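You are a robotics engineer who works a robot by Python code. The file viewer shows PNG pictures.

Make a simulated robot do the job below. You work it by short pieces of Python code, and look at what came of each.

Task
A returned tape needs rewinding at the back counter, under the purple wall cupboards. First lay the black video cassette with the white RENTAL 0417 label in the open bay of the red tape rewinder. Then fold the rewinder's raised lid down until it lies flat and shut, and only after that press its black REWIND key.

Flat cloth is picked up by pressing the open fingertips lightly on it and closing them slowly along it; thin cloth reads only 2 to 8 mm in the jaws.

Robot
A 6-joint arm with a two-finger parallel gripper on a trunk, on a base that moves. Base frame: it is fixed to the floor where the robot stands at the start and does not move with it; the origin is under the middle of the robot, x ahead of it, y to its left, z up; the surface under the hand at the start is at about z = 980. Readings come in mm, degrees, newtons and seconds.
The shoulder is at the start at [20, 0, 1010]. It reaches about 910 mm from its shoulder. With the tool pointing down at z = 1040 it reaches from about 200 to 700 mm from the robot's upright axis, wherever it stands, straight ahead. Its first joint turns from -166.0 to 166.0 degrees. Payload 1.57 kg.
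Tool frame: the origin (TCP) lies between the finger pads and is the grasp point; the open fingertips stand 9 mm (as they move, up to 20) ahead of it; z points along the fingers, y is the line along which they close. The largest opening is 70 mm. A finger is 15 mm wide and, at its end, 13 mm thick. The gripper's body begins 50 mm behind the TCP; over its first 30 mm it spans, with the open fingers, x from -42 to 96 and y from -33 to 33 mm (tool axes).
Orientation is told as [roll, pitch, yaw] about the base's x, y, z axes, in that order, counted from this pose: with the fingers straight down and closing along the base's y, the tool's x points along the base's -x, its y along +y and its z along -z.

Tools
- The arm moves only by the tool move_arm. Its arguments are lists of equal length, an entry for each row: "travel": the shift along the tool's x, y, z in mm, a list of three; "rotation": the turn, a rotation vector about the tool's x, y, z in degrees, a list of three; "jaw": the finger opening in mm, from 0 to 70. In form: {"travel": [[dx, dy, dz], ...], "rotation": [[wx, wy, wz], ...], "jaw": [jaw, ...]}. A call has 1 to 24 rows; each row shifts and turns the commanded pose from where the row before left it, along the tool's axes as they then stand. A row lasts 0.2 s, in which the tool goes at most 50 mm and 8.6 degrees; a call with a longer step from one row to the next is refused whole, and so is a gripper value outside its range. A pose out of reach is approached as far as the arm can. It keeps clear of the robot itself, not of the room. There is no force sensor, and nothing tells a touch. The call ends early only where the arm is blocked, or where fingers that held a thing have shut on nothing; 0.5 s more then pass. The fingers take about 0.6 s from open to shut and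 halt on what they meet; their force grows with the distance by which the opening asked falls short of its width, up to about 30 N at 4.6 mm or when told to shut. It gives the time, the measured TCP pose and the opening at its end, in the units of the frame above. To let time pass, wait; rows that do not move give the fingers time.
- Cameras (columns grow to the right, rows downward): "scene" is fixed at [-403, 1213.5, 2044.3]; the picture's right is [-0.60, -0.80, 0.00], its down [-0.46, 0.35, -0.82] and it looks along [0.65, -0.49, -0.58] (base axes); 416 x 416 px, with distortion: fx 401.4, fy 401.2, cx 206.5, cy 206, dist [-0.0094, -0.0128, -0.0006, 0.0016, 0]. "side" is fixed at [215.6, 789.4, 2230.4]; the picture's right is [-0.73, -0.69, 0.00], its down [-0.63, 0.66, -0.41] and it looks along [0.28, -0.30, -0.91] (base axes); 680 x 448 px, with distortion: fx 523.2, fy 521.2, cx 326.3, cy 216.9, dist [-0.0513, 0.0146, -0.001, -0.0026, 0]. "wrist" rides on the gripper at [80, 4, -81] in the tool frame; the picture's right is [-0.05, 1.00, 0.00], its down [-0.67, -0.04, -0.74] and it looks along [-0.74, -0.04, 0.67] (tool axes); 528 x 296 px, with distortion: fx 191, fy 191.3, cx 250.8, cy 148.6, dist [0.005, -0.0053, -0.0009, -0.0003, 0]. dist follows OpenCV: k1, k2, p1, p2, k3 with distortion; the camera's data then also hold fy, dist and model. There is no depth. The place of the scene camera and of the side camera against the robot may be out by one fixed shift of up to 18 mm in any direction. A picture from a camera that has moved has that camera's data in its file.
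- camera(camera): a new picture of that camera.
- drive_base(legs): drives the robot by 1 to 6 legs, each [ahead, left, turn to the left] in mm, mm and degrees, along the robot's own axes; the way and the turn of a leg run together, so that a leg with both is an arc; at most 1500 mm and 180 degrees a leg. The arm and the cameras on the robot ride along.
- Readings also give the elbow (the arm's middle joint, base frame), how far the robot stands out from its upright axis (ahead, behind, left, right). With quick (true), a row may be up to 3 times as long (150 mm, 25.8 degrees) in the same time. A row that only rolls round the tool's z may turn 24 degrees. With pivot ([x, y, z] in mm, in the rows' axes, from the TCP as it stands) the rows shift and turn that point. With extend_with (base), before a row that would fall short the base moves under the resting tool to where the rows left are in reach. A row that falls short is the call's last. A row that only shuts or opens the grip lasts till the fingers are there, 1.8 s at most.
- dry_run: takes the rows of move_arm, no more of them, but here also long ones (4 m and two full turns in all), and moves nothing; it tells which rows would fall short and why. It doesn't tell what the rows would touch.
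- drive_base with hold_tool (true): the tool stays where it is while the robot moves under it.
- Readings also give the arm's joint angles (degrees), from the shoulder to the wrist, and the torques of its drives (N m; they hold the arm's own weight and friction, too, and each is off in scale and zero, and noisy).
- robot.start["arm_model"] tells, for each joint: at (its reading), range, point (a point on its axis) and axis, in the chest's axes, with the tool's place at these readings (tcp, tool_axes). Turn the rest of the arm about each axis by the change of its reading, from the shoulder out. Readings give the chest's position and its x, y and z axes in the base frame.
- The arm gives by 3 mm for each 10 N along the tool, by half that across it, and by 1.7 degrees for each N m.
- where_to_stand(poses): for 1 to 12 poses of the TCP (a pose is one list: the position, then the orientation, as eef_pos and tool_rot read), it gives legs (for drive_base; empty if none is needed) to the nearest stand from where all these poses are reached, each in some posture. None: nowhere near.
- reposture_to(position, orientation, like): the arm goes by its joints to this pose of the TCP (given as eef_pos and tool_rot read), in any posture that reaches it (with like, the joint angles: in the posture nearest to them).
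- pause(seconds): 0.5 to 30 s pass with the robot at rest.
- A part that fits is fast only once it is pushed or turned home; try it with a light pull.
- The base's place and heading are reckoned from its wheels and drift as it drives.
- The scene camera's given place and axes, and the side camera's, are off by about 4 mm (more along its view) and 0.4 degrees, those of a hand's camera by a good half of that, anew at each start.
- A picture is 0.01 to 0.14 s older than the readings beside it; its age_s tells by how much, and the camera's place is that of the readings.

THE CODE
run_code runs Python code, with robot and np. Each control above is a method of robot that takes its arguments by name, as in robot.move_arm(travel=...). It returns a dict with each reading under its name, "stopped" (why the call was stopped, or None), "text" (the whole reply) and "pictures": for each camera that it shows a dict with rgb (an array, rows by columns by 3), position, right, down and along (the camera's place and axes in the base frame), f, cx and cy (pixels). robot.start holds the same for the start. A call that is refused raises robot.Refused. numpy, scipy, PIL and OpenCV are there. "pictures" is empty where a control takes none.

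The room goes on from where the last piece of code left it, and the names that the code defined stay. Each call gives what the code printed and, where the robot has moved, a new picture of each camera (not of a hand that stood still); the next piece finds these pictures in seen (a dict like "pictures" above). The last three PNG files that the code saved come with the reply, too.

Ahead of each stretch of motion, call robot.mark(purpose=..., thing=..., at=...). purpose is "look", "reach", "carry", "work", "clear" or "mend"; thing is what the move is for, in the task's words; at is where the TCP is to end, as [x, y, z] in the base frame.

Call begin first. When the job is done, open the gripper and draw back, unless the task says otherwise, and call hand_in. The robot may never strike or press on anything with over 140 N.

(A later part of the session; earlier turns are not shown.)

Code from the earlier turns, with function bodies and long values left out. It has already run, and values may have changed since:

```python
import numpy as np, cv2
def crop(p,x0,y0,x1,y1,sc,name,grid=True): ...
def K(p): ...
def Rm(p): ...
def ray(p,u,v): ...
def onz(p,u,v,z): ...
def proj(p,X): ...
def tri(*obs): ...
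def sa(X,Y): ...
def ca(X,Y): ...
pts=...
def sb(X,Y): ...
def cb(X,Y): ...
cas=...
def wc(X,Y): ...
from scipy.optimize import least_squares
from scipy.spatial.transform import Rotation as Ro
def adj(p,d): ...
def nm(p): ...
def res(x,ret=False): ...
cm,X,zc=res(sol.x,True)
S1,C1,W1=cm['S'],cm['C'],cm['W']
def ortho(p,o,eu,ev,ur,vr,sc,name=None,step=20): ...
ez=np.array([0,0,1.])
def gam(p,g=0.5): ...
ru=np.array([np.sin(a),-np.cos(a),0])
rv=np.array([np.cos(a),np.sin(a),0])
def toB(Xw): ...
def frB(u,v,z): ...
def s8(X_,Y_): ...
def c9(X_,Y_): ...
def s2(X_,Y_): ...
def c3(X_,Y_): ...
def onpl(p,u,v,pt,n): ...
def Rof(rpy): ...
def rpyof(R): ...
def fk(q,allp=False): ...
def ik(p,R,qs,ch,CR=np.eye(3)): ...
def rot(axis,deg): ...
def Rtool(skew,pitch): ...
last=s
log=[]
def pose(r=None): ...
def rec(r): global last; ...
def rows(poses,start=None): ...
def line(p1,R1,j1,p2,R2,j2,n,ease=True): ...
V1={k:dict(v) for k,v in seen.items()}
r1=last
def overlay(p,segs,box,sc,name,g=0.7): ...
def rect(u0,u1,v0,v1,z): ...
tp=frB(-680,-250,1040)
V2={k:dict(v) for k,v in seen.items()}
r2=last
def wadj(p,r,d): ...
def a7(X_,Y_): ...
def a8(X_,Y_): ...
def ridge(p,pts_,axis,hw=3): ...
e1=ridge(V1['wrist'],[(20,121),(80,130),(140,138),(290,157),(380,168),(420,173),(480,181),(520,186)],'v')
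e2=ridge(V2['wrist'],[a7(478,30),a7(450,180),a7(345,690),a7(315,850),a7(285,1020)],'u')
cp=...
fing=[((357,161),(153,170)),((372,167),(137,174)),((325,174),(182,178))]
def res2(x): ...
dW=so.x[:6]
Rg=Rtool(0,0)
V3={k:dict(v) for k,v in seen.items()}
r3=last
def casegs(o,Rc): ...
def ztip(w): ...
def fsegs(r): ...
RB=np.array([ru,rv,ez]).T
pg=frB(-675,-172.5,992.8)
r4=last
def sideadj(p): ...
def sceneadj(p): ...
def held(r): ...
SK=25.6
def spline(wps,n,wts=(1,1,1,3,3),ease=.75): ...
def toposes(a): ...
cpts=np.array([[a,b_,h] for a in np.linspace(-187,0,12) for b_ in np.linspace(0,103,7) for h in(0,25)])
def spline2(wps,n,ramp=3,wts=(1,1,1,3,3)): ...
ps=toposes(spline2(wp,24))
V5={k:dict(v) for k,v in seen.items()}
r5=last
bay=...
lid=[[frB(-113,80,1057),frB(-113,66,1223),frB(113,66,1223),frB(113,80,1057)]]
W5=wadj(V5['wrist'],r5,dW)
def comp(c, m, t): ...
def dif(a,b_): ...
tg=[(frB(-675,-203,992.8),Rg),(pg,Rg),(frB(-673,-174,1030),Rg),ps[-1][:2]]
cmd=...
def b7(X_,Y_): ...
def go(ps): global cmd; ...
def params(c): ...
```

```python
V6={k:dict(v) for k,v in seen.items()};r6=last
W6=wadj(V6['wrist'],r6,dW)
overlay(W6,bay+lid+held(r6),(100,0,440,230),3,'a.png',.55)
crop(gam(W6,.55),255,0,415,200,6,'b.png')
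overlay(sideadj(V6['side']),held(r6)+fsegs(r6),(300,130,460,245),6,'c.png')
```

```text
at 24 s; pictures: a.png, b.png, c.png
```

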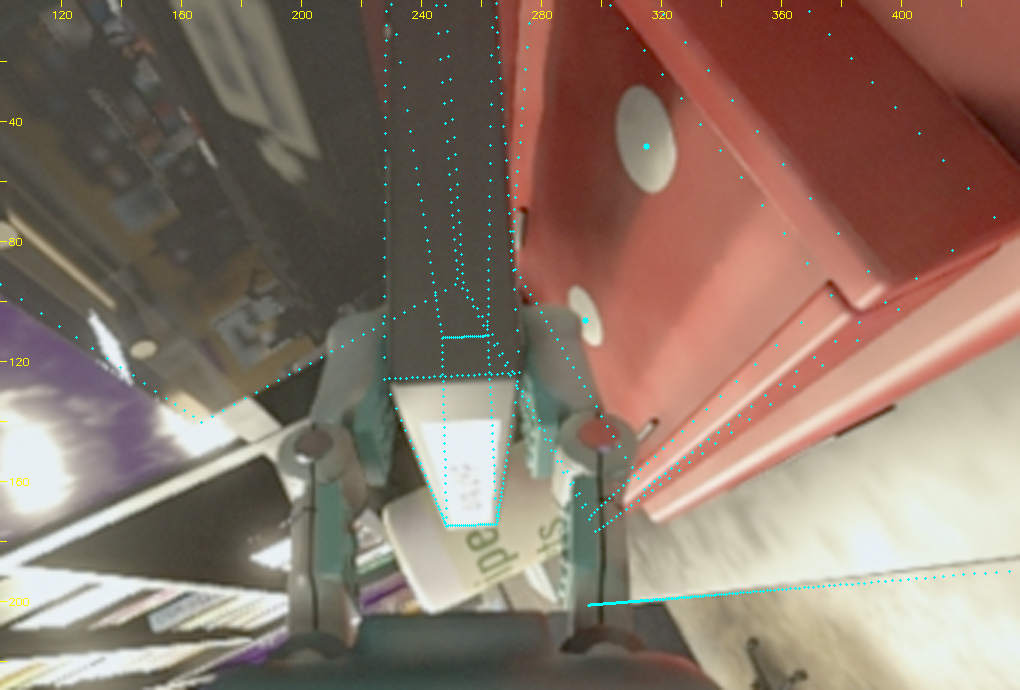

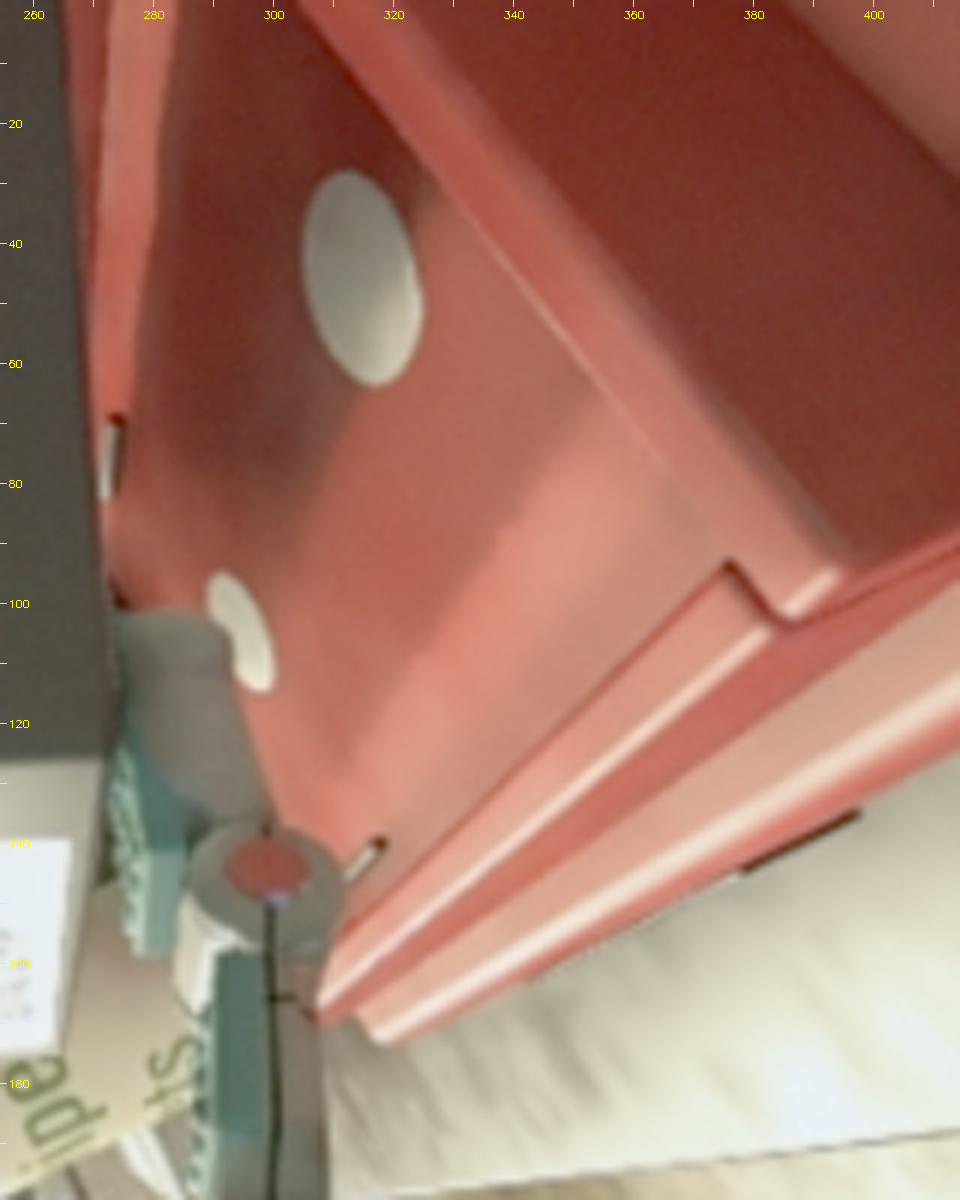

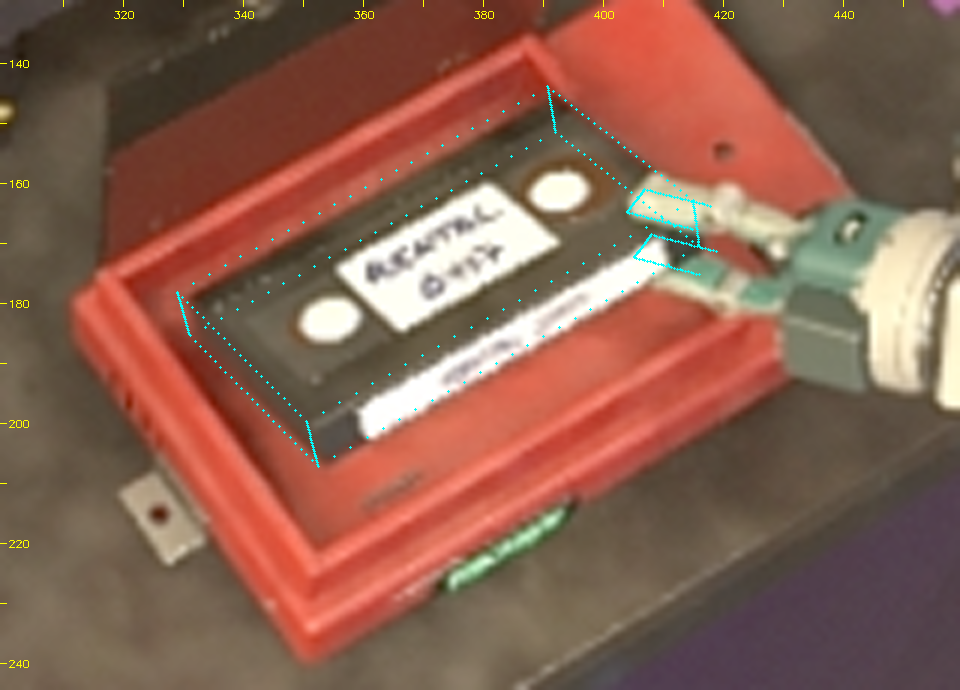

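```python
def b6(X_,Y_): return (255+X_/6-.5,Y_/6-.5)
def blob(p,u,v,rad):
    g=p['rgb'].astype(float).min(2);u0=int(round(u));v0=int(round(v));w=g[v0-rad:v0+rad+1,u0-rad:u0+rad+1]
    from scipy import ndimage as ni
    th=(w[rad,rad]+np.percentile(w,15))/2;L,_=ni.label(w>th);m=ni.binary_dilation(L==L[rad,rad])&((L==0)|(L==L[rad,rad]))
    lo=np.percentile(w,15);ww=np.clip((w-lo)/(w[rad,rad]-lo)*2-.5,0,1)*m;c=ni.center_of_mass(ww);return (u0-rad+c[1],v0-rad+c[0])
views={1:(V1,r1),2:(V2,r2),3:(V3,r3),5:(V5,r5),6:(V6,r6)}
Sd=V2['side']
spS=[blob(Sd,353.3,192.9,8),blob(Sd,385.5,174.5,8)];hub0=[blob(Sd,99,373,7),blob(Sd,148.5,368,7)]
hub5=[blob(V5['side'],339,188.5,7),blob(V5['side'],381,165.5,7)];hub6=[blob(V6['side'],354.4,183,7),blob(V6['side'],392.5,161.3,7)]
print(spS,hub0,hub5,hub6)
e5=[(330,197.2),(440,182.5),(520,172)];e6=[b6(480,1183),b6(940,1132),(436,185.3)]
def res3(x,ret=False):
    d=x[:6];dS=x[6:12];cu,cvv,yw,z,v0,sl,hv,hs=x[12:20];bu,bv,by,zf,zr,sp,hu,hw=x[20:28];dv=x[28:58].reshape(5,6);ih=x[58:61]
    r=list(d[:3]/1.8)+list(d[3:]/.25)+list(dS[:3]/7)+list(dS[3:]/.3)+[(z-980)/1.5,sl/.01]+list((dv/[.6,.6,.6,.12,.12,.12]).ravel())+list(ih/[.7,.7,.2])
    cam={k:wadj(V['wrist'],rr,d+dv[i]) for i,(k,(V,rr)) in enumerate(views.items())};cam['S']=adj(S1,dS)
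    Rc=rot(ez,yw)@RB;oc=frB(cu,cvv,z);Rb=rot(ez,by)@RB;ob=frB(bu,bv,0)
    def pt_(c,Xw,uv,sg=.7): r.extend((proj(cam[c],Xw)[0]-uv)/sg)
    def ln_(c,A,D,uvs,sg=.6):
        for uv in uvs:
            o,dd=ray(cam[c],*uv);n=np.cross(A-o,D);n/=np.linalg.norm(n);r.append(n@dd*cam[c]['f']/sg)
    for c,q,uv in cp+[(3,(-.5,.5,24.5),(190+308/7-.5,30+462/7-.5)),(3,(-.5,.5,.5),(190+568/7-.5,30+452/7-.5))]:
        q=np.array(q,float)
        if q[1]==47: q[1]=hv
        pt_(c,oc+Rc@q,uv)
    for c,es in((1,e1),(2,e2),(5,e5),(6,e6)): ln_(c,frB(-680,v0+.5,z-.5),ru+sl*rv,es,.6 if c<3 else 1.)
    p4,R4=pose(r4);ct=R4.T@(oc-p4)+[ih[0],0,ih[1]];Rt_=R4.T@Rc@rot(ez,ih[2])
    for i,sg in enumerate((-1,1)):
        h=np.array([-93.5+sg*hs,hv,25]);pt_('S',oc+Rc@h,hub0[i],.3)
        for rr,hb in((r5,hub5),(r6,hub6)):
            pp,R=pose(rr);pt_('S',pp+R@(ct+Rt_@h),hb[i],.45)
        pt_('S',ob+Rb@[sg*sp,0,zf+.5],spS[i],.25)
    for k,q in(('TL',(-187,103,25)),('TR',(0,103,25)),('BR',(0,0,25)),('BL',(-187,0,25))): pt_('S',oc+Rc@np.array(q,float),cas[k][0][1:],.7)
    B=lambda *q: ob+Rb@np.array(q,float)
    pt_(5,B(-sp,0,zf+.5),b7(559,327),.4);pt_(6,B(-sp,0,zf+.5),b6(241,632),.5);pt_(6,B(sp,0,zf+.5),b6(361,280),.5)
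    pt_(5,B(-hu,hw,zr),b7(112,288));pt_(5,B(-hu,-hw,zr),b7(380,945));pt_(5,B(-hu,hw,zf),b7(237,258));pt_(6,B(hu,-hw,zr),b6(728,560))
    ln_(6,B(0,-hw,zr),Rb[:,0],[b6(345,925),b6(540,740)]);ln_(6,B(hu,0,zr),Rb[:,1],[b6(300,0),b6(400,128)]);ln_(5,B(0,-hw,zr),Rb[:,0],[b7(510,855),b7(1115,428)])
    for k,(a_,b_) in(('rimFL',(-1,-1)),('rimBL',(-1,1)),('rimBR',(1,1)),('rimFR',(1,-1))): pt_('S',B(a_*(hu+7.5),b_*(hw+7.5),zr),pts[k][0][1:],.7)
    pp,R=pose(r1);cw=wadj(V1['wrist'],r1,d)
    a_,b_=[R.T@(onpl(cw,*uv,pp+R[:,0]*9,R[:,0])-pp) for uv in fing[0]]
    r+=[(a_[1]+b_[1])/2/.4,(a_[2]-b_[2])/1.]
    if ret: return cam,ct,Rt_,ob,Rb
    return np.array(r)
x0=np.r_[dW,np.zeros(6),-667.4,-175.1,-25.6,980,-151,0,47,56.5,0,3,0,1023,1054,50,105,75,np.zeros(33)]
s3=least_squares(res3,x0,loss='soft_l1');sd=np.sqrt(np.diag(np.linalg.inv(s3.jac.T@s3.jac)))
nms='wx wy wz wa wb wc sx sy sz sa sb sc cu cv yw z v0 sl hv hs bu bv by zf zr sp hu hw'.split()
print(s3.cost,{n:(round(float(a_),2),round(float(b_),2)) for n,a_,b_ in zip(nms,s3.x,sd)},s3.x[58:])
cam,ct,Rt_,ob,Rb=res3(s3.x,True);pp,R=pose(r6)
print(ct,np.degrees(np.arctan2(Rt_[0,1],Rt_[2,1])))
for q in((0,0,0),(0,103,0),(-187,103,0),(-187,0,0)): print(q,Rb.T@(pp+R@(ct+Rt_@q)-ob))
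for c,k,uv in((5,'F_l',b7(618,738)),(5,'F_r',b7(760,625)),(5,'B_l',b7(340,163)),(5,'L1',b7(340,458)),(5,'L2',b7(420,640)),(6,'B_r',b6(112,422)),(6,'F_r',b6(375,845))):
    print(k,Rb.T@(onz(cam[c],*uv,s3.x[23]+3)-ob))
print('rib foot',Rb.T@(onz(cam[6],*b6(126,416),s3.x[23])-ob),Rb.T@(onz(cam[5],*b7(355,165),s3.x[23])-ob))
```

```text
[(np.float64(353.4998448125053), np.float64(193.02008972658786)), (np.float64(385.56704731754195), np.float64(174.68488891401435))] [(np.float64(98.98622754491018), np.float64(373.31916167664673)), (np.float64(148.38745072848843), np.float64(368.19536336827355))] [(np.float64(339.029456474006), np.float64(188.5932844644124)), (np.float64(380.8377118930236), np.float64(165.48683055311676))] [(np.float64(354.59782401221605), np.float64(182.85531589998092)), (np.float64(392.75238512994844), np.float64(161.4688014036627))]
18.527935396390184 {'wx': (-3.01, 1.33), 'wy': (-1.42, 0.5), 'wz': (0.26, 1.07), 'wa': (-0.03, 0.15), 'wb': (-0.15, 0.18), 'wc': (0.16, 0.14), 'sx': (0.51, 4.4), 'sy': (-2.58, 4.62), 'sz': (-4.44, 2.59), 'sa': (-0.1, 0.18), 'sb': (-0.01, 0.2), 'sc': (0.17, 0.11), 'cu': (-666.81, 1.33), 'cv': (-176.87, 1.3), 'yw': (-25.7, 0.22), 'z': (980.54, 0.62), 'v0': (-152.32, 1.39), 'sl': (0.01, 0.0), 'hv': (47.15, 0.64), 'hs': (56.08, 0.44), 'bu': (1.8, 1.71), 'bv': (1.1, 0.98), 'by': (-0.02, 0.24), 'zf': (1024.98, 1.18), 'zr': (1053.99, 1.14), 'sp': (49.91, 0.4), 'hu': (104.61, 0.72), 'hw': (74.55, 0.61)} [ 0.4 -0.4  0. ]
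[ 9.2 12.5 -4.5] 25.692776022868305
(0, 0, 0) [  90.5  -63.  1100.7]
(0, 103, 0) [  90.8   31.3 1059.3]
(-187, 103, 0) [ -96.2   31.8 1059.1]
(-187, 0, 0) [ -96.5  -62.5 1100.5]
F_l [ -70.2  -58.5 1028. ]
F_r [ -41.1  -58.  1028. ]
B_l [ -70.    58.5 1028. ]
L1 [-100.5   20.3 1028. ]
L2 [-100.8  -20.4 1028. ]
B_r [ -45.1   59.5 1028. ]
F_r [ -42.4  -58.6 1028. ]
rib foot [ -43.5   58.4 1025. ] [ -70.8   58.1 1025. ]
at 24 s; pictures: none, as the robot has not moved
```

```python
O=ob.copy();dW=s3.x[:6];cot,cRt=ct,Rt_;SK=25.7;ZF=1025.;S2=cam['S']
def sideadj(p): q=dict(S2);q['rgb']=p['rgb'];return q
def relpose(u,v,H,p,w,psi):
    R=rot(ez,psi)@Rtool(SK,p);return frB(u,v,ZF+H)-R@np.array([cot[0],w/2,ztip(w)-ztip(25)+cot[2]]),R
def hand_pts(w):
    zt=ztip(w);P_=[]
    for sg in(1,-1):
        for x in(-7.5,0,7.5):
            for z in np.arange(0,36,3): P_+=[(x,sg*w/2,zt-z),(x,sg*(w/2+13),zt-z)]
        for x in(-9,0,9):
            for a_ in np.radians(np.arange(0,360,30)): P_.append((x,sg*(w/2+11.7+6.8*np.cos(a_)),zt-38+6.8*np.sin(a_)))
            for t in np.linspace(0,1,10): P_.append((x,sg*((w/2+17)*(1-t)+24*t),(zt-38)*(1-t)-64*t))
    for x in np.arange(-42,97,6):
        for z in(-50,-60,-70,-80): P_+=[(x,33,z),(x,-33,z)]
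    for x in(74,104):
        for y in(-14,22):
            for z in(-70,-105): P_.append((x,y,z))
    return np.array(P_)
def boxd(Q,lo,hi):
    d=np.maximum(np.array(lo)-Q,Q-np.array(hi));return (np.linalg.norm(np.clip(d,0,None),axis=1)+np.clip(d.max(1),None,0)).min()
def clear(p,R,w):
    Q=toB(p+hand_pts(w)@R.T)
    return np.array([boxd(Q,(-113,-82.5,1000),(113,-74.5,1054)),boxd(Q,(104.6,-82.5,1000),(112.6,82.5,1054)),boxd(Q,(-120,-95,980),(198,92,1025))])
def simulate(path,mus,dt=3e-4,rowt=.2,tail=.4):
    N=len(mus);mp=np.array([m[0] for m in mus]);mf=np.array([m[1] for m in mus]);m=.2
    hx=np.array([93.5,51.5,12.5])/1e3;I=m/3*np.array([hx[1]**2+hx[2]**2,hx[0]**2+hx[2]**2,hx[0]**2+hx[1]**2])
    path=np.array(path,float);T=rowt*(len(path)-1);ts=np.arange(0,T+tail,.005)
    FP=[];FR=[];FW=[]
    for t in ts:
        a_=[np.interp(t,np.arange(len(path))*rowt,path[:,k]) for k in range(6)];p,R=relpose(*a_)
        FP.append((toB(p+R@[0,a_[4]/2+6.5,ztip(a_[4])-20])-[0,0,ZF])/1e3);FR.append(RB.T@R);FW.append(a_[4]/1e3)
    p,R=relpose(*path[0]);Rc=RB.T@R@cRt;x=(toB(p+R@(cot+cRt@[-93.5,51.5,12.5]))-[0,0,ZF])/1e3
    x=np.tile(x,(N,1));Rc=np.tile(Rc,(N,1,1));v=np.zeros((N,3));w=np.zeros((N,3))
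    fh=np.array([7.5,6.5,20])/1e3;E=np.array([[hx[0]-k*.003,-hx[1],-hx[2]] for k in range(14)]);Cn=np.array([[a_,b_,c] for c in(-1,1) for a_ in(-1,1) for b_ in(-1,1)])*hx
    ribs=np.array([(-70,56.5,4),(-42,56.5,4),(-70,-56.5,4),(-42,-56.5,4),(98.5,20,4),(98.5,-20,4),(-98.5,20,4),(-98.5,-20,4)])/1e3
    br=np.zeros((N,14+4+8+8+12,3));k=5000;slip=np.full(N,np.nan);ey=np.eye(3)
    def inbox(L,h):
        d=h-abs(L);j=d.argmin(-1);return d.min(-1),ey[j]*np.sign(L)
    for st in range(int((ts[-1]-.006)/dt)):
        t=st*dt;i=int(t/.005);f=t/.005-i;fp=FP[i]*(1-f)+FP[i+1]*f;fR=FR[i]*(1-f)+FR[i+1]*f;fv=(FP[i+1]-FP[i])/.005;dR=(FR[i+1]-FR[i])/.005
        rE=E@Rc.transpose(0,2,1);L=(x[:,None]+rE-fp)@fR;dE,nE=inbox(L,fh);nE=nE@fR.T;vE=fv+L@dR.T
        rC=Cn@Rc.transpose(0,2,1);pC=x[:,None]+rC
        tl=np.array([[.0075,-.0065,.02],[-.0075,-.0065,.02],[.0075,-.0065-FW[i],.02],[-.0075,-.0065-FW[i],.02]])
        rP=np.vstack([fp+tl@fR.T,ribs])[None]-x[:,None];dP,nP=inbox(rP@Rc,hx);nP=-nP@Rc.transpose(0,2,1)
        r_=np.concatenate([rE,rC[:,:4],rC,rC,rP],1);d=np.concatenate([dE,-pC[:,:4,2],abs(pC[...,0])-.1046,abs(pC[...,1])-.0745,dP],1)
        n=np.concatenate([nE,np.tile(ey[2],(N,4,1)),-np.sign(pC)*ey[0],-np.sign(pC)*ey[1],nP],1)
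        vr=v[:,None]+np.cross(w[:,None],r_);vr[:,:14]-=vE;vr[:,34:38]-=fv+tl@dR.T
        vn=(vr*n).sum(-1);Fn=np.clip(k*d-10*vn,0,None)*(d>0);vt=vr-vn[...,None]*n
        br+=vt*dt;br-=(br*n).sum(-1)[...,None]*n;mu=np.tile(mf[:,None],(1,d.shape[1]));mu[:,:14]=mp[:,None];mu[:,34:38]=mp[:,None]
        br*=np.minimum(1,mu*Fn/(k*np.linalg.norm(br,axis=-1)+1e-12))[...,None];Ft=-k*br-6*vt;Ft*=np.minimum(1,mu*Fn/(np.linalg.norm(Ft,axis=-1)+1e-12))[...,None]
        F=Fn[...,None]*n+Ft;v+=(F.sum(1)/m-[0,0,9.81])*dt;tq=np.cross(r_,F).sum(1)
        w+=np.einsum('nij,nj->ni',Rc,np.einsum('nji,nj->ni',Rc,tq)/I)*dt;x+=v*dt;Rc=Ro.from_rotvec(w*dt).as_matrix()@Rc
        slip[np.isnan(slip)&(x[:,2]<.0165)]=t
    for j in range(N): print(mus[j],'centre',x[j]*1e3,'rpy',Ro.from_matrix(Rc[j]).as_euler('xyz',degrees=True),'down at pitch',np.interp(slip[j],np.arange(len(path))*rowt,path[:,3]).round(0))
key=np.array([[87.8,-48.1,44.6,25.5,25,-2.5],[87.8,-48.5,44,26,31,-2.5],[87.5,-51,42,33,42,-2.3],[87,-53,40.5,40,52,-2],[87,-53.5,38.5,47,61,-1.5],[87,-53.5,36.5,54,68,-1],[87.5,-53,34,60,70,-.5],[88,-52.5,31,66,70,0],[88.5,-52.5,29,70,70,0],[88.5,-54,32,72,70,0],[88.5,-56.5,40,73,70,0],[88.5,-60,52,73,70,0]])
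for a_ in key: print(a_,clear(*relpose(*a_),a_[4]))
import time;t0=time.time()
mus=[(.6,.3),(.8,.3),(.8,.6),(1,.3),(1,.5),(1,1),(1.3,.4),(1.3,.8),(2,.4),(2,1)]
simulate(key,mus);print(time.time()-t0)
```

```text
[ 87.8 -48.1  44.6  25.5  25.   -2.5] [ 7.  12.2 23.9]
[ 87.8 -48.5  44.   26.   31.   -2.5] [ 6.4 12.  23.2]
[ 87.5 -51.   42.   33.   42.   -2.3] [ 5.1 12.6 19.8]
[ 87.  -53.   40.5  40.   52.   -2. ] [ 5.  13.6 17.2]
[ 87.  -53.5  38.5  47.   61.   -1.5] [ 4.8 13.7 14.4]
[ 87.  -53.5  36.5  54.   68.   -1. ] [ 5.1 13.9 12. ]
[ 87.5 -53.   34.   60.   70.   -0.5] [ 4.8 13.2  9.5]
[ 88.  -52.5  31.   66.   70.    0. ] [ 4.2 12.3  6.7]
[ 88.5 -52.5  29.   70.   70.    0. ] [ 3.8 11.6  5. ]
[ 88.5 -54.   32.   72.   70.    0. ] [ 6.7 13.5  8.2]
[ 88.5 -56.5  40.   73.   70.    0. ] [ 7.5 18.7 16.3]
[ 88.5 -60.   52.   73.   70.    0. ] [ 7.6 24.7 28.3]
(0.6, 0.3) centre [ 1.8  8.4 12.4] rpy [ 0.  -0.   4.6] down at pitch 51.0
(0.8, 0.3) centre [ 0.5  7.6 12.4] rpy [-0.  -0.   3.6] down at pitch 57.0
(0.8, 0.6) centre [ 1.   7.4 12.4] rpy [-0.  -0.   3.3] down at pitch 61.0
(1, 0.3) centre [-0.   7.2 12.4] rpy [ 0.  -0.   3.1] down at pitch 62.0
(1, 0.5) centre [ 0.3  6.8 12.4] rpy [-0.   0.   2.8] down at pitch 66.0
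(1, 1) centre [ 0.3  5.6 12.4] rpy [-0.  0.  2.] down at pitch 69.0
(1.3, 0.4) centre [ 0.2  5.6 12.4] rpy [0.  0.  2.3] down at pitch 69.0
(1.3, 0.8) centre [-0.6  4.7 12.4] rpy [-0.   0.   1.4] down at pitch 71.0
(2, 0.4) centre [-0.9  2.4 12.4] rpy [ 0.  -0.  -0.1] down at pitch 73.0
(2, 1) centre [-2.6 -0.2 12.4] rpy [-0.   0.  -1.1] down at pitch 73.0
1.7967784404754639
at 24 s; pictures: none, as the robot has not moved
```

```python
key=np.array([[87.8,-50.5,44.8,25.5,25,-2.3],[87.8,-50.5,44,26.5,31,-2.3],[87.5,-52.5,42,33,42,-2.3],[87,-54.5,40.5,40,52,-2],[87,-55,38.5,47,61,-1.5],[87,-55,36.5,54,68,-1],[87.5,-54.3,34,60,70,-.5],[88,-53.3,31,66,70,0],[88.5,-53,29,70,70,0],[88.5,-54.5,32,72,70,0],[88.5,-57,40,73,70,0],[88.5,-60,52,73,70,0]])
print([round(float(clear(*relpose(*a_),a_[4]).min()),1) for a_ in key]);simulate(key,mus,rowt=.35)
pe,Re=relpose(*key[0]);print(toB(pe))
mid=frB(*(toB(pe)+[0,-1,16]))
ps=line(cmd[0],cmd[1],0,mid,Re,0,3,False)+[(mid+(pe-mid)*t,Re,0) for t in(.45,.8,1)]
for p,R,j in ps:
    Q=toB(p+R@cot+cpts@(R@cRt).T);print(Q.min(0),Q.max(0),clear(p,R,25))
r=go(ps)
```

```text
[6.3, 5.8, 4.6, 4.4, 4.6, 5.0, 4.6, 3.9, 3.5, 6.4, 7.0, 7.6]
(0.6, 0.3) centre [-0.4  6.2 12.4] rpy [-0.   0.   3.7] down at pitch 62.0
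(0.8, 0.3) centre [-0.   6.9 12.4] rpy [-0.  -0.   3.6] down at pitch 56.0
(0.8, 0.6) centre [ 1.1  5.5 12.4] rpy [-0.  -0.   3.6] down at pitch 60.0
(1, 0.3) centre [-0.6  6.  12.4] rpy [0.  0.  3.2] down at pitch 61.0
(1, 0.5) centre [ 0.4  5.  12.4] rpy [ 0.  -0.   3.3] down at pitch 64.0
(1, 1) centre [ 0.5  3.4 12.4] rpy [0.  0.  2.5] down at pitch 69.0
(1.3, 0.4) centre [-0.3  4.2 12.4] rpy [0.  0.  2.8] down at pitch 68.0
(1.3, 0.8) centre [-1.1  2.4 12.4] rpy [-0.   0.   1.6] down at pitch 72.0
(2, 0.4) centre [-1.5  0.9 12.4] rpy [0.  0.  0.8] down at pitch 73.0
(2, 1) centre [-3.2 -1.6 12.4] rpy [-0.   0.  -0.8] down at pitch 73.0
[  77.8  -44.6 1081. ]
[ -97.4  -60.  1054.1] [  91.1   47.  1119.5] [30.4 32.2 50.9]
[ -98.2  -55.8 1048. ] [  91.6   53.5 1114.2] [25.4 27.8 45.5]
[ -99.   -51.5 1041.9] [  92.    59.9 1108.8] [20.9 23.7 40.1]
[ -99.   -51.  1034.7] [  92.    60.4 1101.6] [13.9 17.8 32.9]
[ -99.   -50.7 1029.1] [  92.    60.7 1096. ] [ 8.8 14.  27.3]
[ -99.   -50.5 1025.9] [  92.    60.9 1092.8] [ 6.3 12.3 24.1]
t 25.0 stopped None B [  78.   -43.4 1081.4] rot [-66.8, -10.7, 96.7] w 24.7 q [56.8, 19.1, 0.0, 107.5, -96.9, -59.4, -18.7] tq [-0.28, -17.03, -0.27, -8.53, 1.45, -0.81, -0.08]
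meas-cmd (array([0.2, 1.3, 0.4]), [0.07, -0.04, -0.09])
at 25 s; pictures: scene, wrist, side
```

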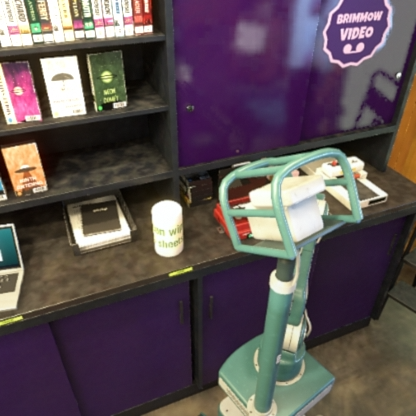

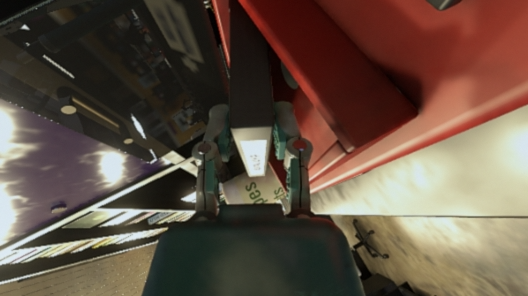

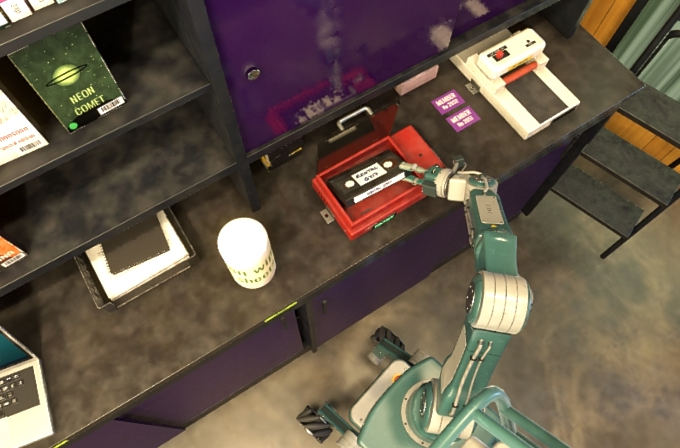

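```python
V7={k:dict(v) for k,v in seen.items()};r7=last
bay=[rect(-112.6,112.6,-82.5,82.5,1054),rect(-104.6,104.6,-74.5,74.5,1054),rect(-98.5,98.5,-56.5,56.5,1025),[frB(50,0,1025)]]
overlay(wadj(V7['wrist'],r7,dW),bay+held(r7),(200,0,440,230),4,'a.png',.55)
fk_=lambda t: np.array([np.interp(t,np.arange(len(key)),key[:,k]) for k in range(6)])
off=-rv*0.8
def relrows(ts):
    out=[]
    for t in ts:
        a_=fk_(t);p,R=relpose(*a_);out.append((p+off,R,a_[4]))
    return out
r=go(relrows([.6,1.1,1.5,1.9,2.3,2.75,3.2,3.6,4]))
```

```text
t 27.3 stopped None B [  74.8  -29.6 1079. ] rot [-45.6, -18.6, 92.1] w 61.1 q [52.6, 21.7, 0.0, 94.7, -124.4, -59.7, 15.2] tq [-0.03, -18.04, -0.43, -9.0, 0.99, -0.08, -0.11]
meas-cmd (array([ 0.4, -0.9, -0.6]), [-0.38, 0.0, -0.05])
at 27 s; pictures: scene, wrist, side, a.png
```

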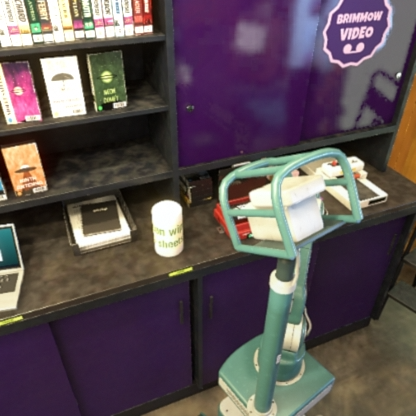

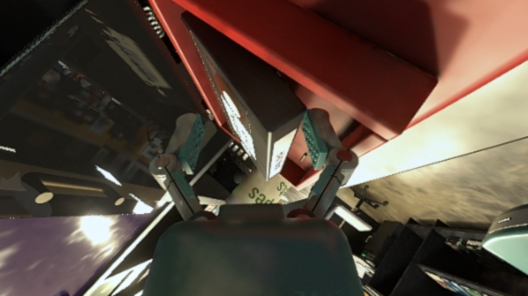

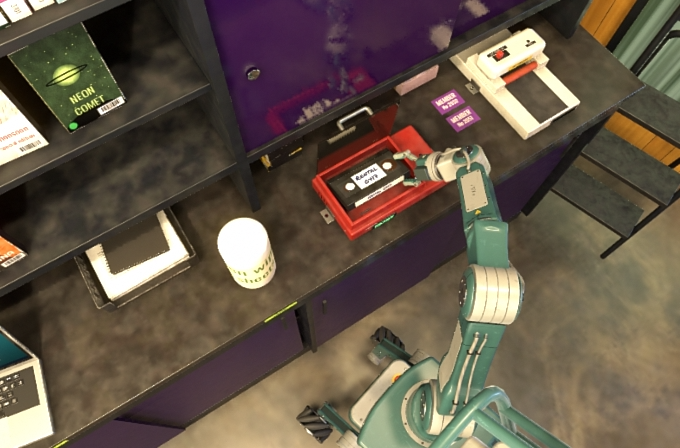

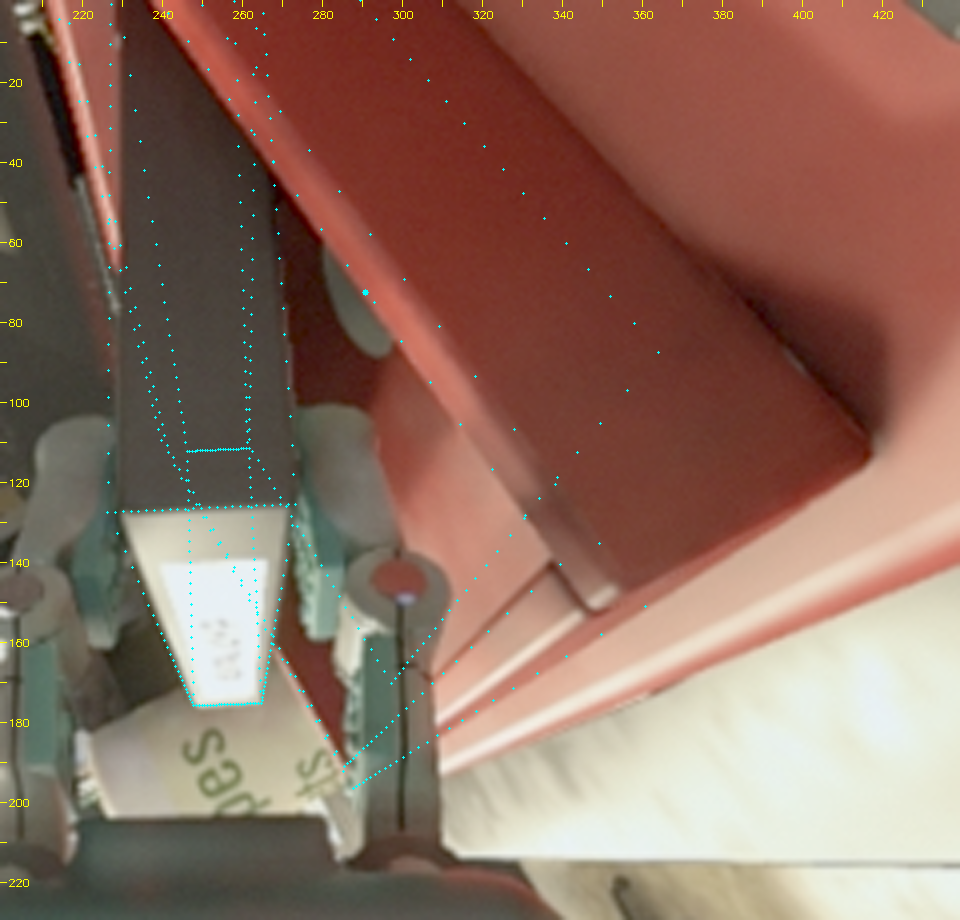

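```python
V8={k:dict(v) for k,v in seen.items()};r8=last
W8=wadj(V8['wrist'],r8,dW)
overlay(W8,bay+fsegs(r8),(160,0,420,200),4,'a.png',.5)
crop(gam(W8,.5),250,80,370,190,8,'b.png')
crop(gam(V8['side'],.7),300,130,460,245,6,'c.png')
```

```text
at 27 s; pictures: a.png, b.png, c.png
```

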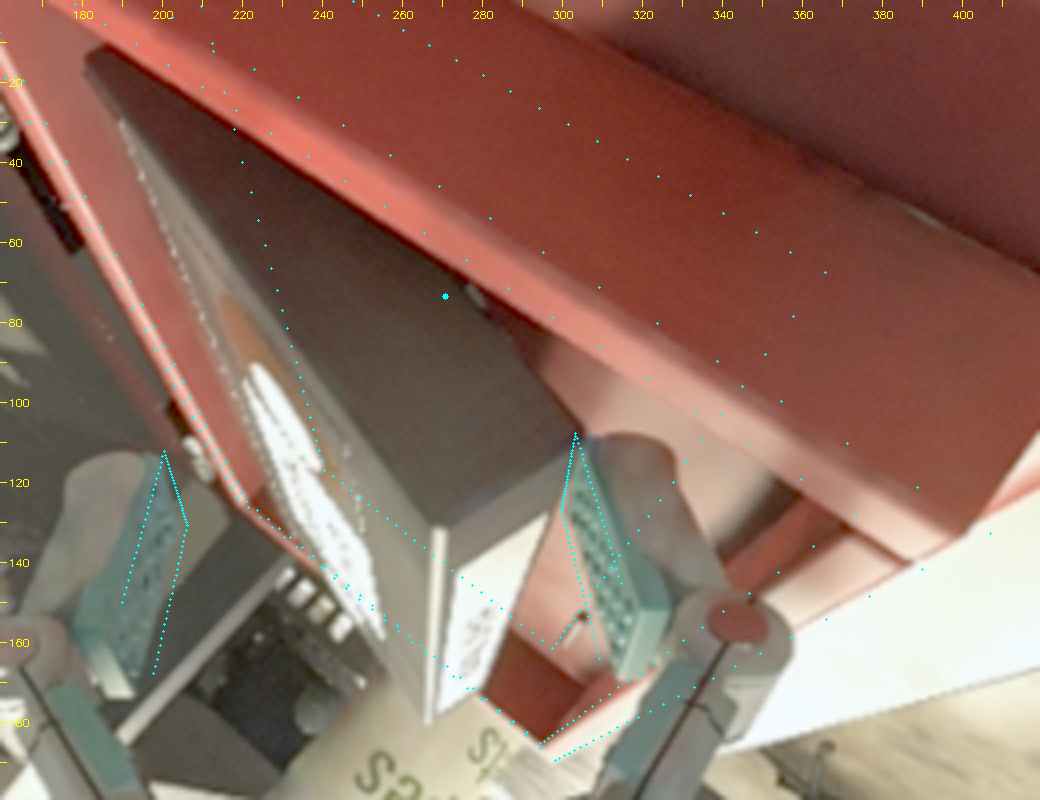

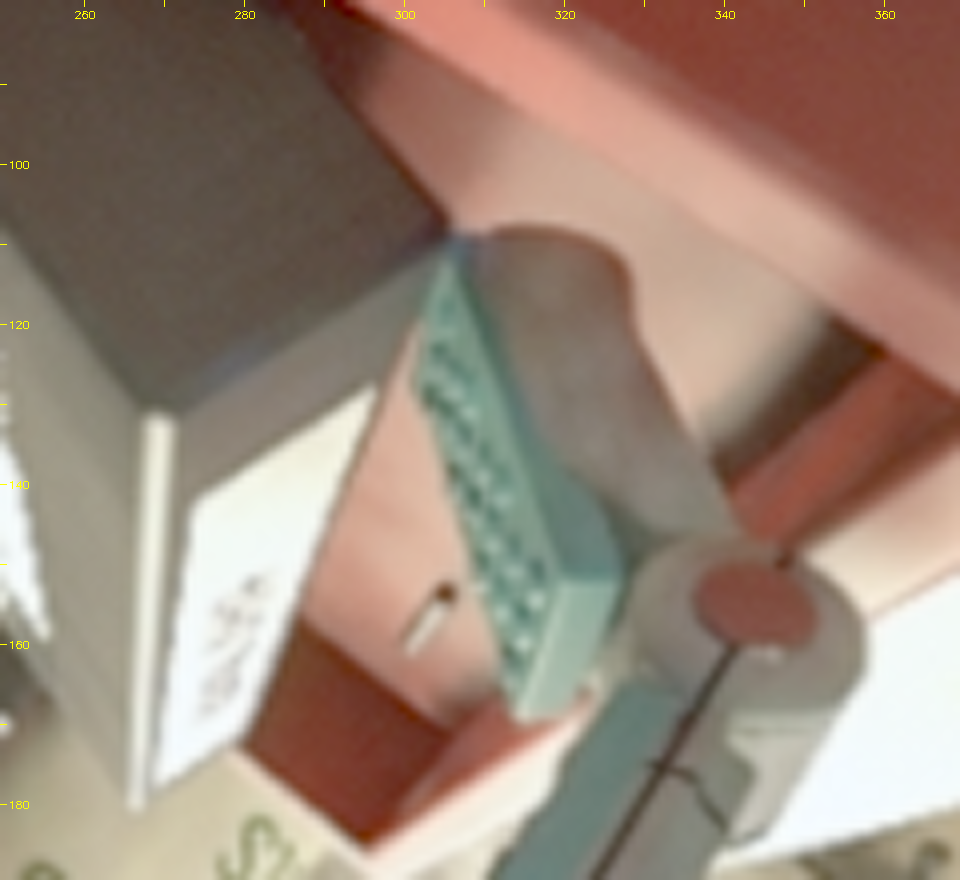

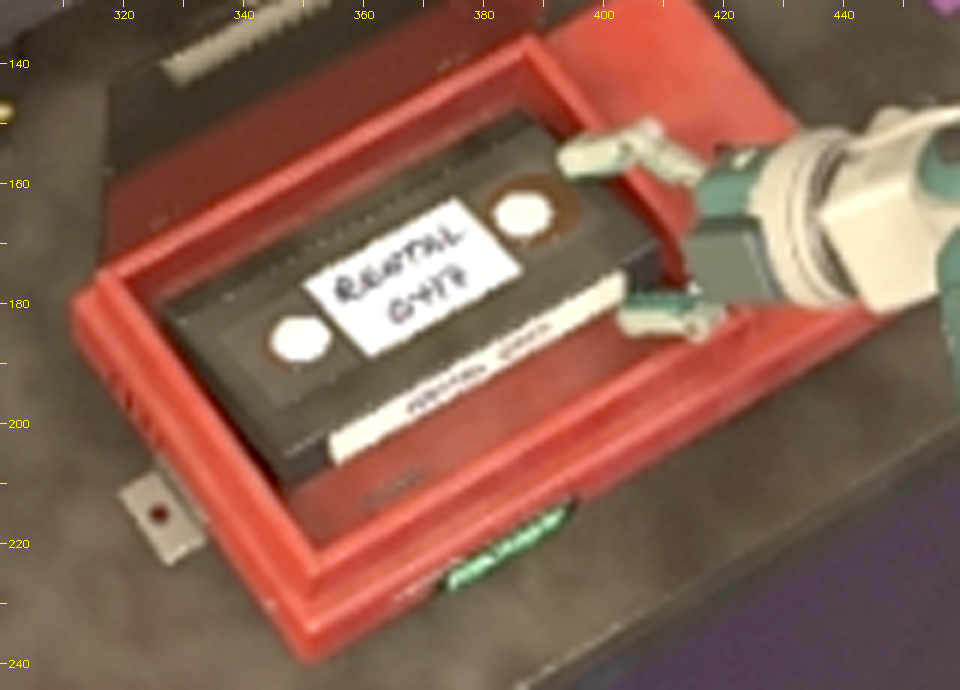

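```python
def tipof(c,w): return toB(c[0]+c[1]@[7.5,w/2,ztip(w)])-[0,0,ZF]
print('tip meas',tipof(pose(),61),'cmd',tipof(cmd,61))
def fitcas(obsl,x0,prior=None):
    def f(x):
        Rc=RB@Ro.from_euler('xyz',x[3:],degrees=True).as_matrix();c=frB(*x[:3]);r=[]
        for p,q,uv,sg in obsl: r+=list((proj(p,c+Rc@(np.array(q,float)-[-93.5,51.5,12.5]))[0]-uv)/sg)
        return np.array(r)
    o=least_squares(f,x0);Rc=RB@Ro.from_euler('xyz',o.x[3:],degrees=True).as_matrix();oc=frB(*o.x[:3])-Rc@[-93.5,51.5,12.5]
    print('fit',o.x,'cost',round(o.cost,1));print([toB(oc+Rc@q) for q in((0,0,0),(0,103,0),(-187,103,0),(-187,0,0))]);return oc,Rc
b8=lambda X_,Y_:(250+X_/8-.5,80+Y_/8-.5)
S8=sideadj(V8['side'])
fitcas([(W8,(-.5,.5,24.5),b8(158,415),1),(W8,(-186.5,.5,24.5),b8(135,810),1),(W8,(-.5,.5,.5),b8(455,228),1.5),(W8,(-.5,102.5,24.5),(160+83/4-.5,60/4-.5),1),(S8,(-149.6,47.1,25),blob(S8,349.5,186,7),.4),(S8,(-37.4,47.1,25),blob(S8,386.5,165,7),.4)],[0,5,1048,-13,0,0])
def tippose(u,v,H,p,w,psi,sk=None):
    R=rot(ez,psi)@Rtool(SK if sk is None else sk,p);return frB(u,v,ZF+H)-R@np.array([7.5,w/2,ztip(w)]),R
t0_=tipof(cmd,61)
k2=np.array([[0,0,0,47,61,-1.5],[0,.2,-1.5,50,64,-1.3],[0,0,-4,54,67,-1.1],[0,-.3,-7,58,70,-.8],[0,-.6,-10,62,70,-.5],[0,-1,-12.5,65,70,-.2],[0,-1.4,-14.5,67.5,70,0],[0,-3,-15,69,70,0],[0,-5.5,-13.5,70,70,0],[0,-8,-9,70,70,0],[0,-11,0,70,70,0]]);k2[:,:3]+=t0_
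for a_ in k2:
    p,R=tippose(*a_);print(a_,clear(p,R,a_[4]),'upper tip',toB(p+R@[7.5,-a_[4]/2,ztip(a_[4])])-[0,0,ZF])
```

```text
tip meas [ 75.9 -42.4  22.8] cmd [ 75.5 -41.3  23.3]
fit [  -5.4    6.  1051.9  -15.3    0.4    0.3] cost 3.4
[array([  88.4,  -46.6, 1052.7]), array([  87.7,   52.8, 1025.6]), array([ -99.2,   52. , 1027. ]), array([ -98.6,  -47.4, 1054.1])]
[ 75.5 -41.3  23.3  47.   61.   -1.5] [ 4.6 13.7 14.4] upper tip [76.7  3.3 64.9]
[ 75.5 -41.1  21.8  50.   64.   -1.3] [ 4.9 13.8 13.4] upper tip [76.6  7.9 62.9]
[ 75.5 -41.3  19.3  54.   67.   -1.1] [ 4.7 13.6 11.6] upper tip [76.5 12.9 58.7]
[ 75.5 -41.6  16.3  58.   70.   -0.8] [ 4.2 13.2  9.4] upper tip [76.3 17.8 53.4]
[ 75.5 -41.9  13.3  62.   70.   -0.5] [ 3.9 12.7  7.2] upper tip [76.  19.9 46.1]
[ 75.5 -42.3  10.8  65.   70.   -0.2] [ 3.9 12.2  5.3] upper tip [75.7 21.1 40.4]
[ 75.5 -42.7   8.8  67.5  70.    0. ] [ 4.1 11.9  3.8] upper tip [75.5 22.  35.6]
[ 75.5 -44.3   8.3  69.   70.    0. ] [ 3.2 12.   3.6] upper tip [75.5 21.  33.4]
[ 75.5 -46.8   9.8  70.   70.    0. ] [ 3.5 12.8  5.3] upper tip [75.5 19.  33.7]
[ 75.5 -49.3  14.3  70.   70.    0. ] [ 5.7 15.   9.8] upper tip [75.5 16.5 38.2]
[ 75.5 -52.3  23.3  70.   70.    0. ] [ 5.9 20.9 18.8] upper tip [75.5 13.5 47.2]
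at 27 s; pictures: none, as the robot has not moved
```

```python
k2=np.array([[2,0,-.3,47,61,-1.5],[4,.2,-1.5,49.5,64,-1.3],[5,0,-4,54,67,-1.1],[5,-.3,-7,58,70,-.8],[5,-.6,-10,62,70,-.5],[5,-1,-12.5,65,70,-.2],[5,-1.6,-14.3,67.5,70,0],[5,-3.2,-14.5,69,70,0],[5,-5.6,-13,70,70,0],[5,-8.5,-9,70,70,0],[5,-11,-3,70,70,0]]);k2[:,:3]+=t0_
ps=[(*tippose(*a_),a_[4]) for a_ in k2];print([clear(*p).min().round(1) for p in ps])
r=go(ps)
```

```text
[np.float64(4.3), np.float64(4.6), np.float64(4.7), np.float64(4.2), np.float64(3.9), np.float64(3.9), np.float64(3.9), np.float64(3.3), np.float64(4.0), np.float64(5.2), np.float64(4.9)]
t 30.4 stopped None B [  77.5  -23.1 1068. ] rot [-22.0, -23.9, 85.2] w 69.6 q [48.9, 29.5, 0.0, 78.6, -146.5, -74.1, 40.8] tq [0.55, -19.46, -0.22, -8.52, 0.69, -0.08, -0.1]
meas-cmd (array([-0.2,  0.2,  0.1]), [0.03, -0.15, 0.25])
at 30 s; pictures: scene, wrist, side
```

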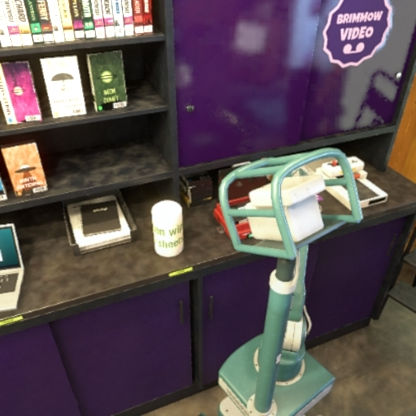

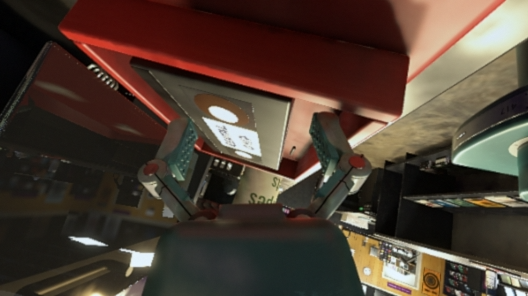

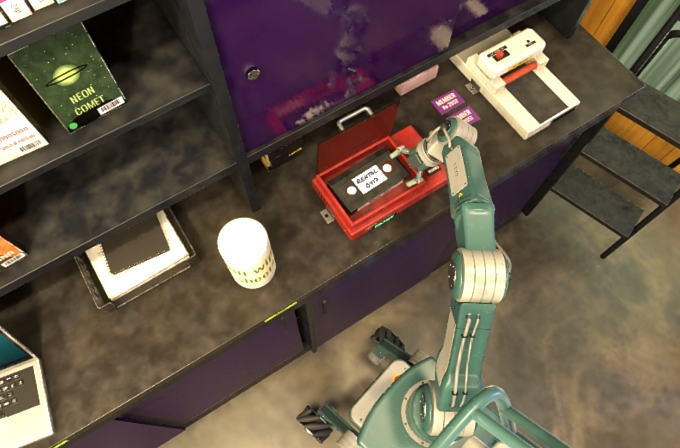

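```python
V9={k:dict(v) for k,v in seen.items()};r9=last
W9=wadj(V9['wrist'],r9,dW);S9=sideadj(V9['side'])
h=[toB(onz(S9,*blob(S9,*uv,7),1050)) for uv in((350.5,190),(386.5,168))];print(h,np.degrees(np.arctan2(*(h[1]-h[0])[[1,0]])))
crop(gam(W9,.5),110,40,320,200,5,'a.png')
yw=np.degrees(np.arctan2(*(h[1]-h[0])[[1,0]]));Rc=rot(ez,yw)@RB;oc=frB(*(h[0]+h[1])/2)-Rc@[-93.5,47.1,25]
overlay(W9,bay+casegs(oc,Rc)[1:2],(110,40,320,200),5,'b.png',.5)
q_=dict(S9);q_['rgb']=gam(S9,.6);ortho(q_,frB(0,0,1050),ru,rv,(-130,130),(-100,100),4,'c.png');
```

```text
[array([ -58.1,    0.2, 1050. ]), array([  54.3,    6. , 1050. ])] 2.969446848322207
at 30 s; pictures: a.png, b.png, c.png
```

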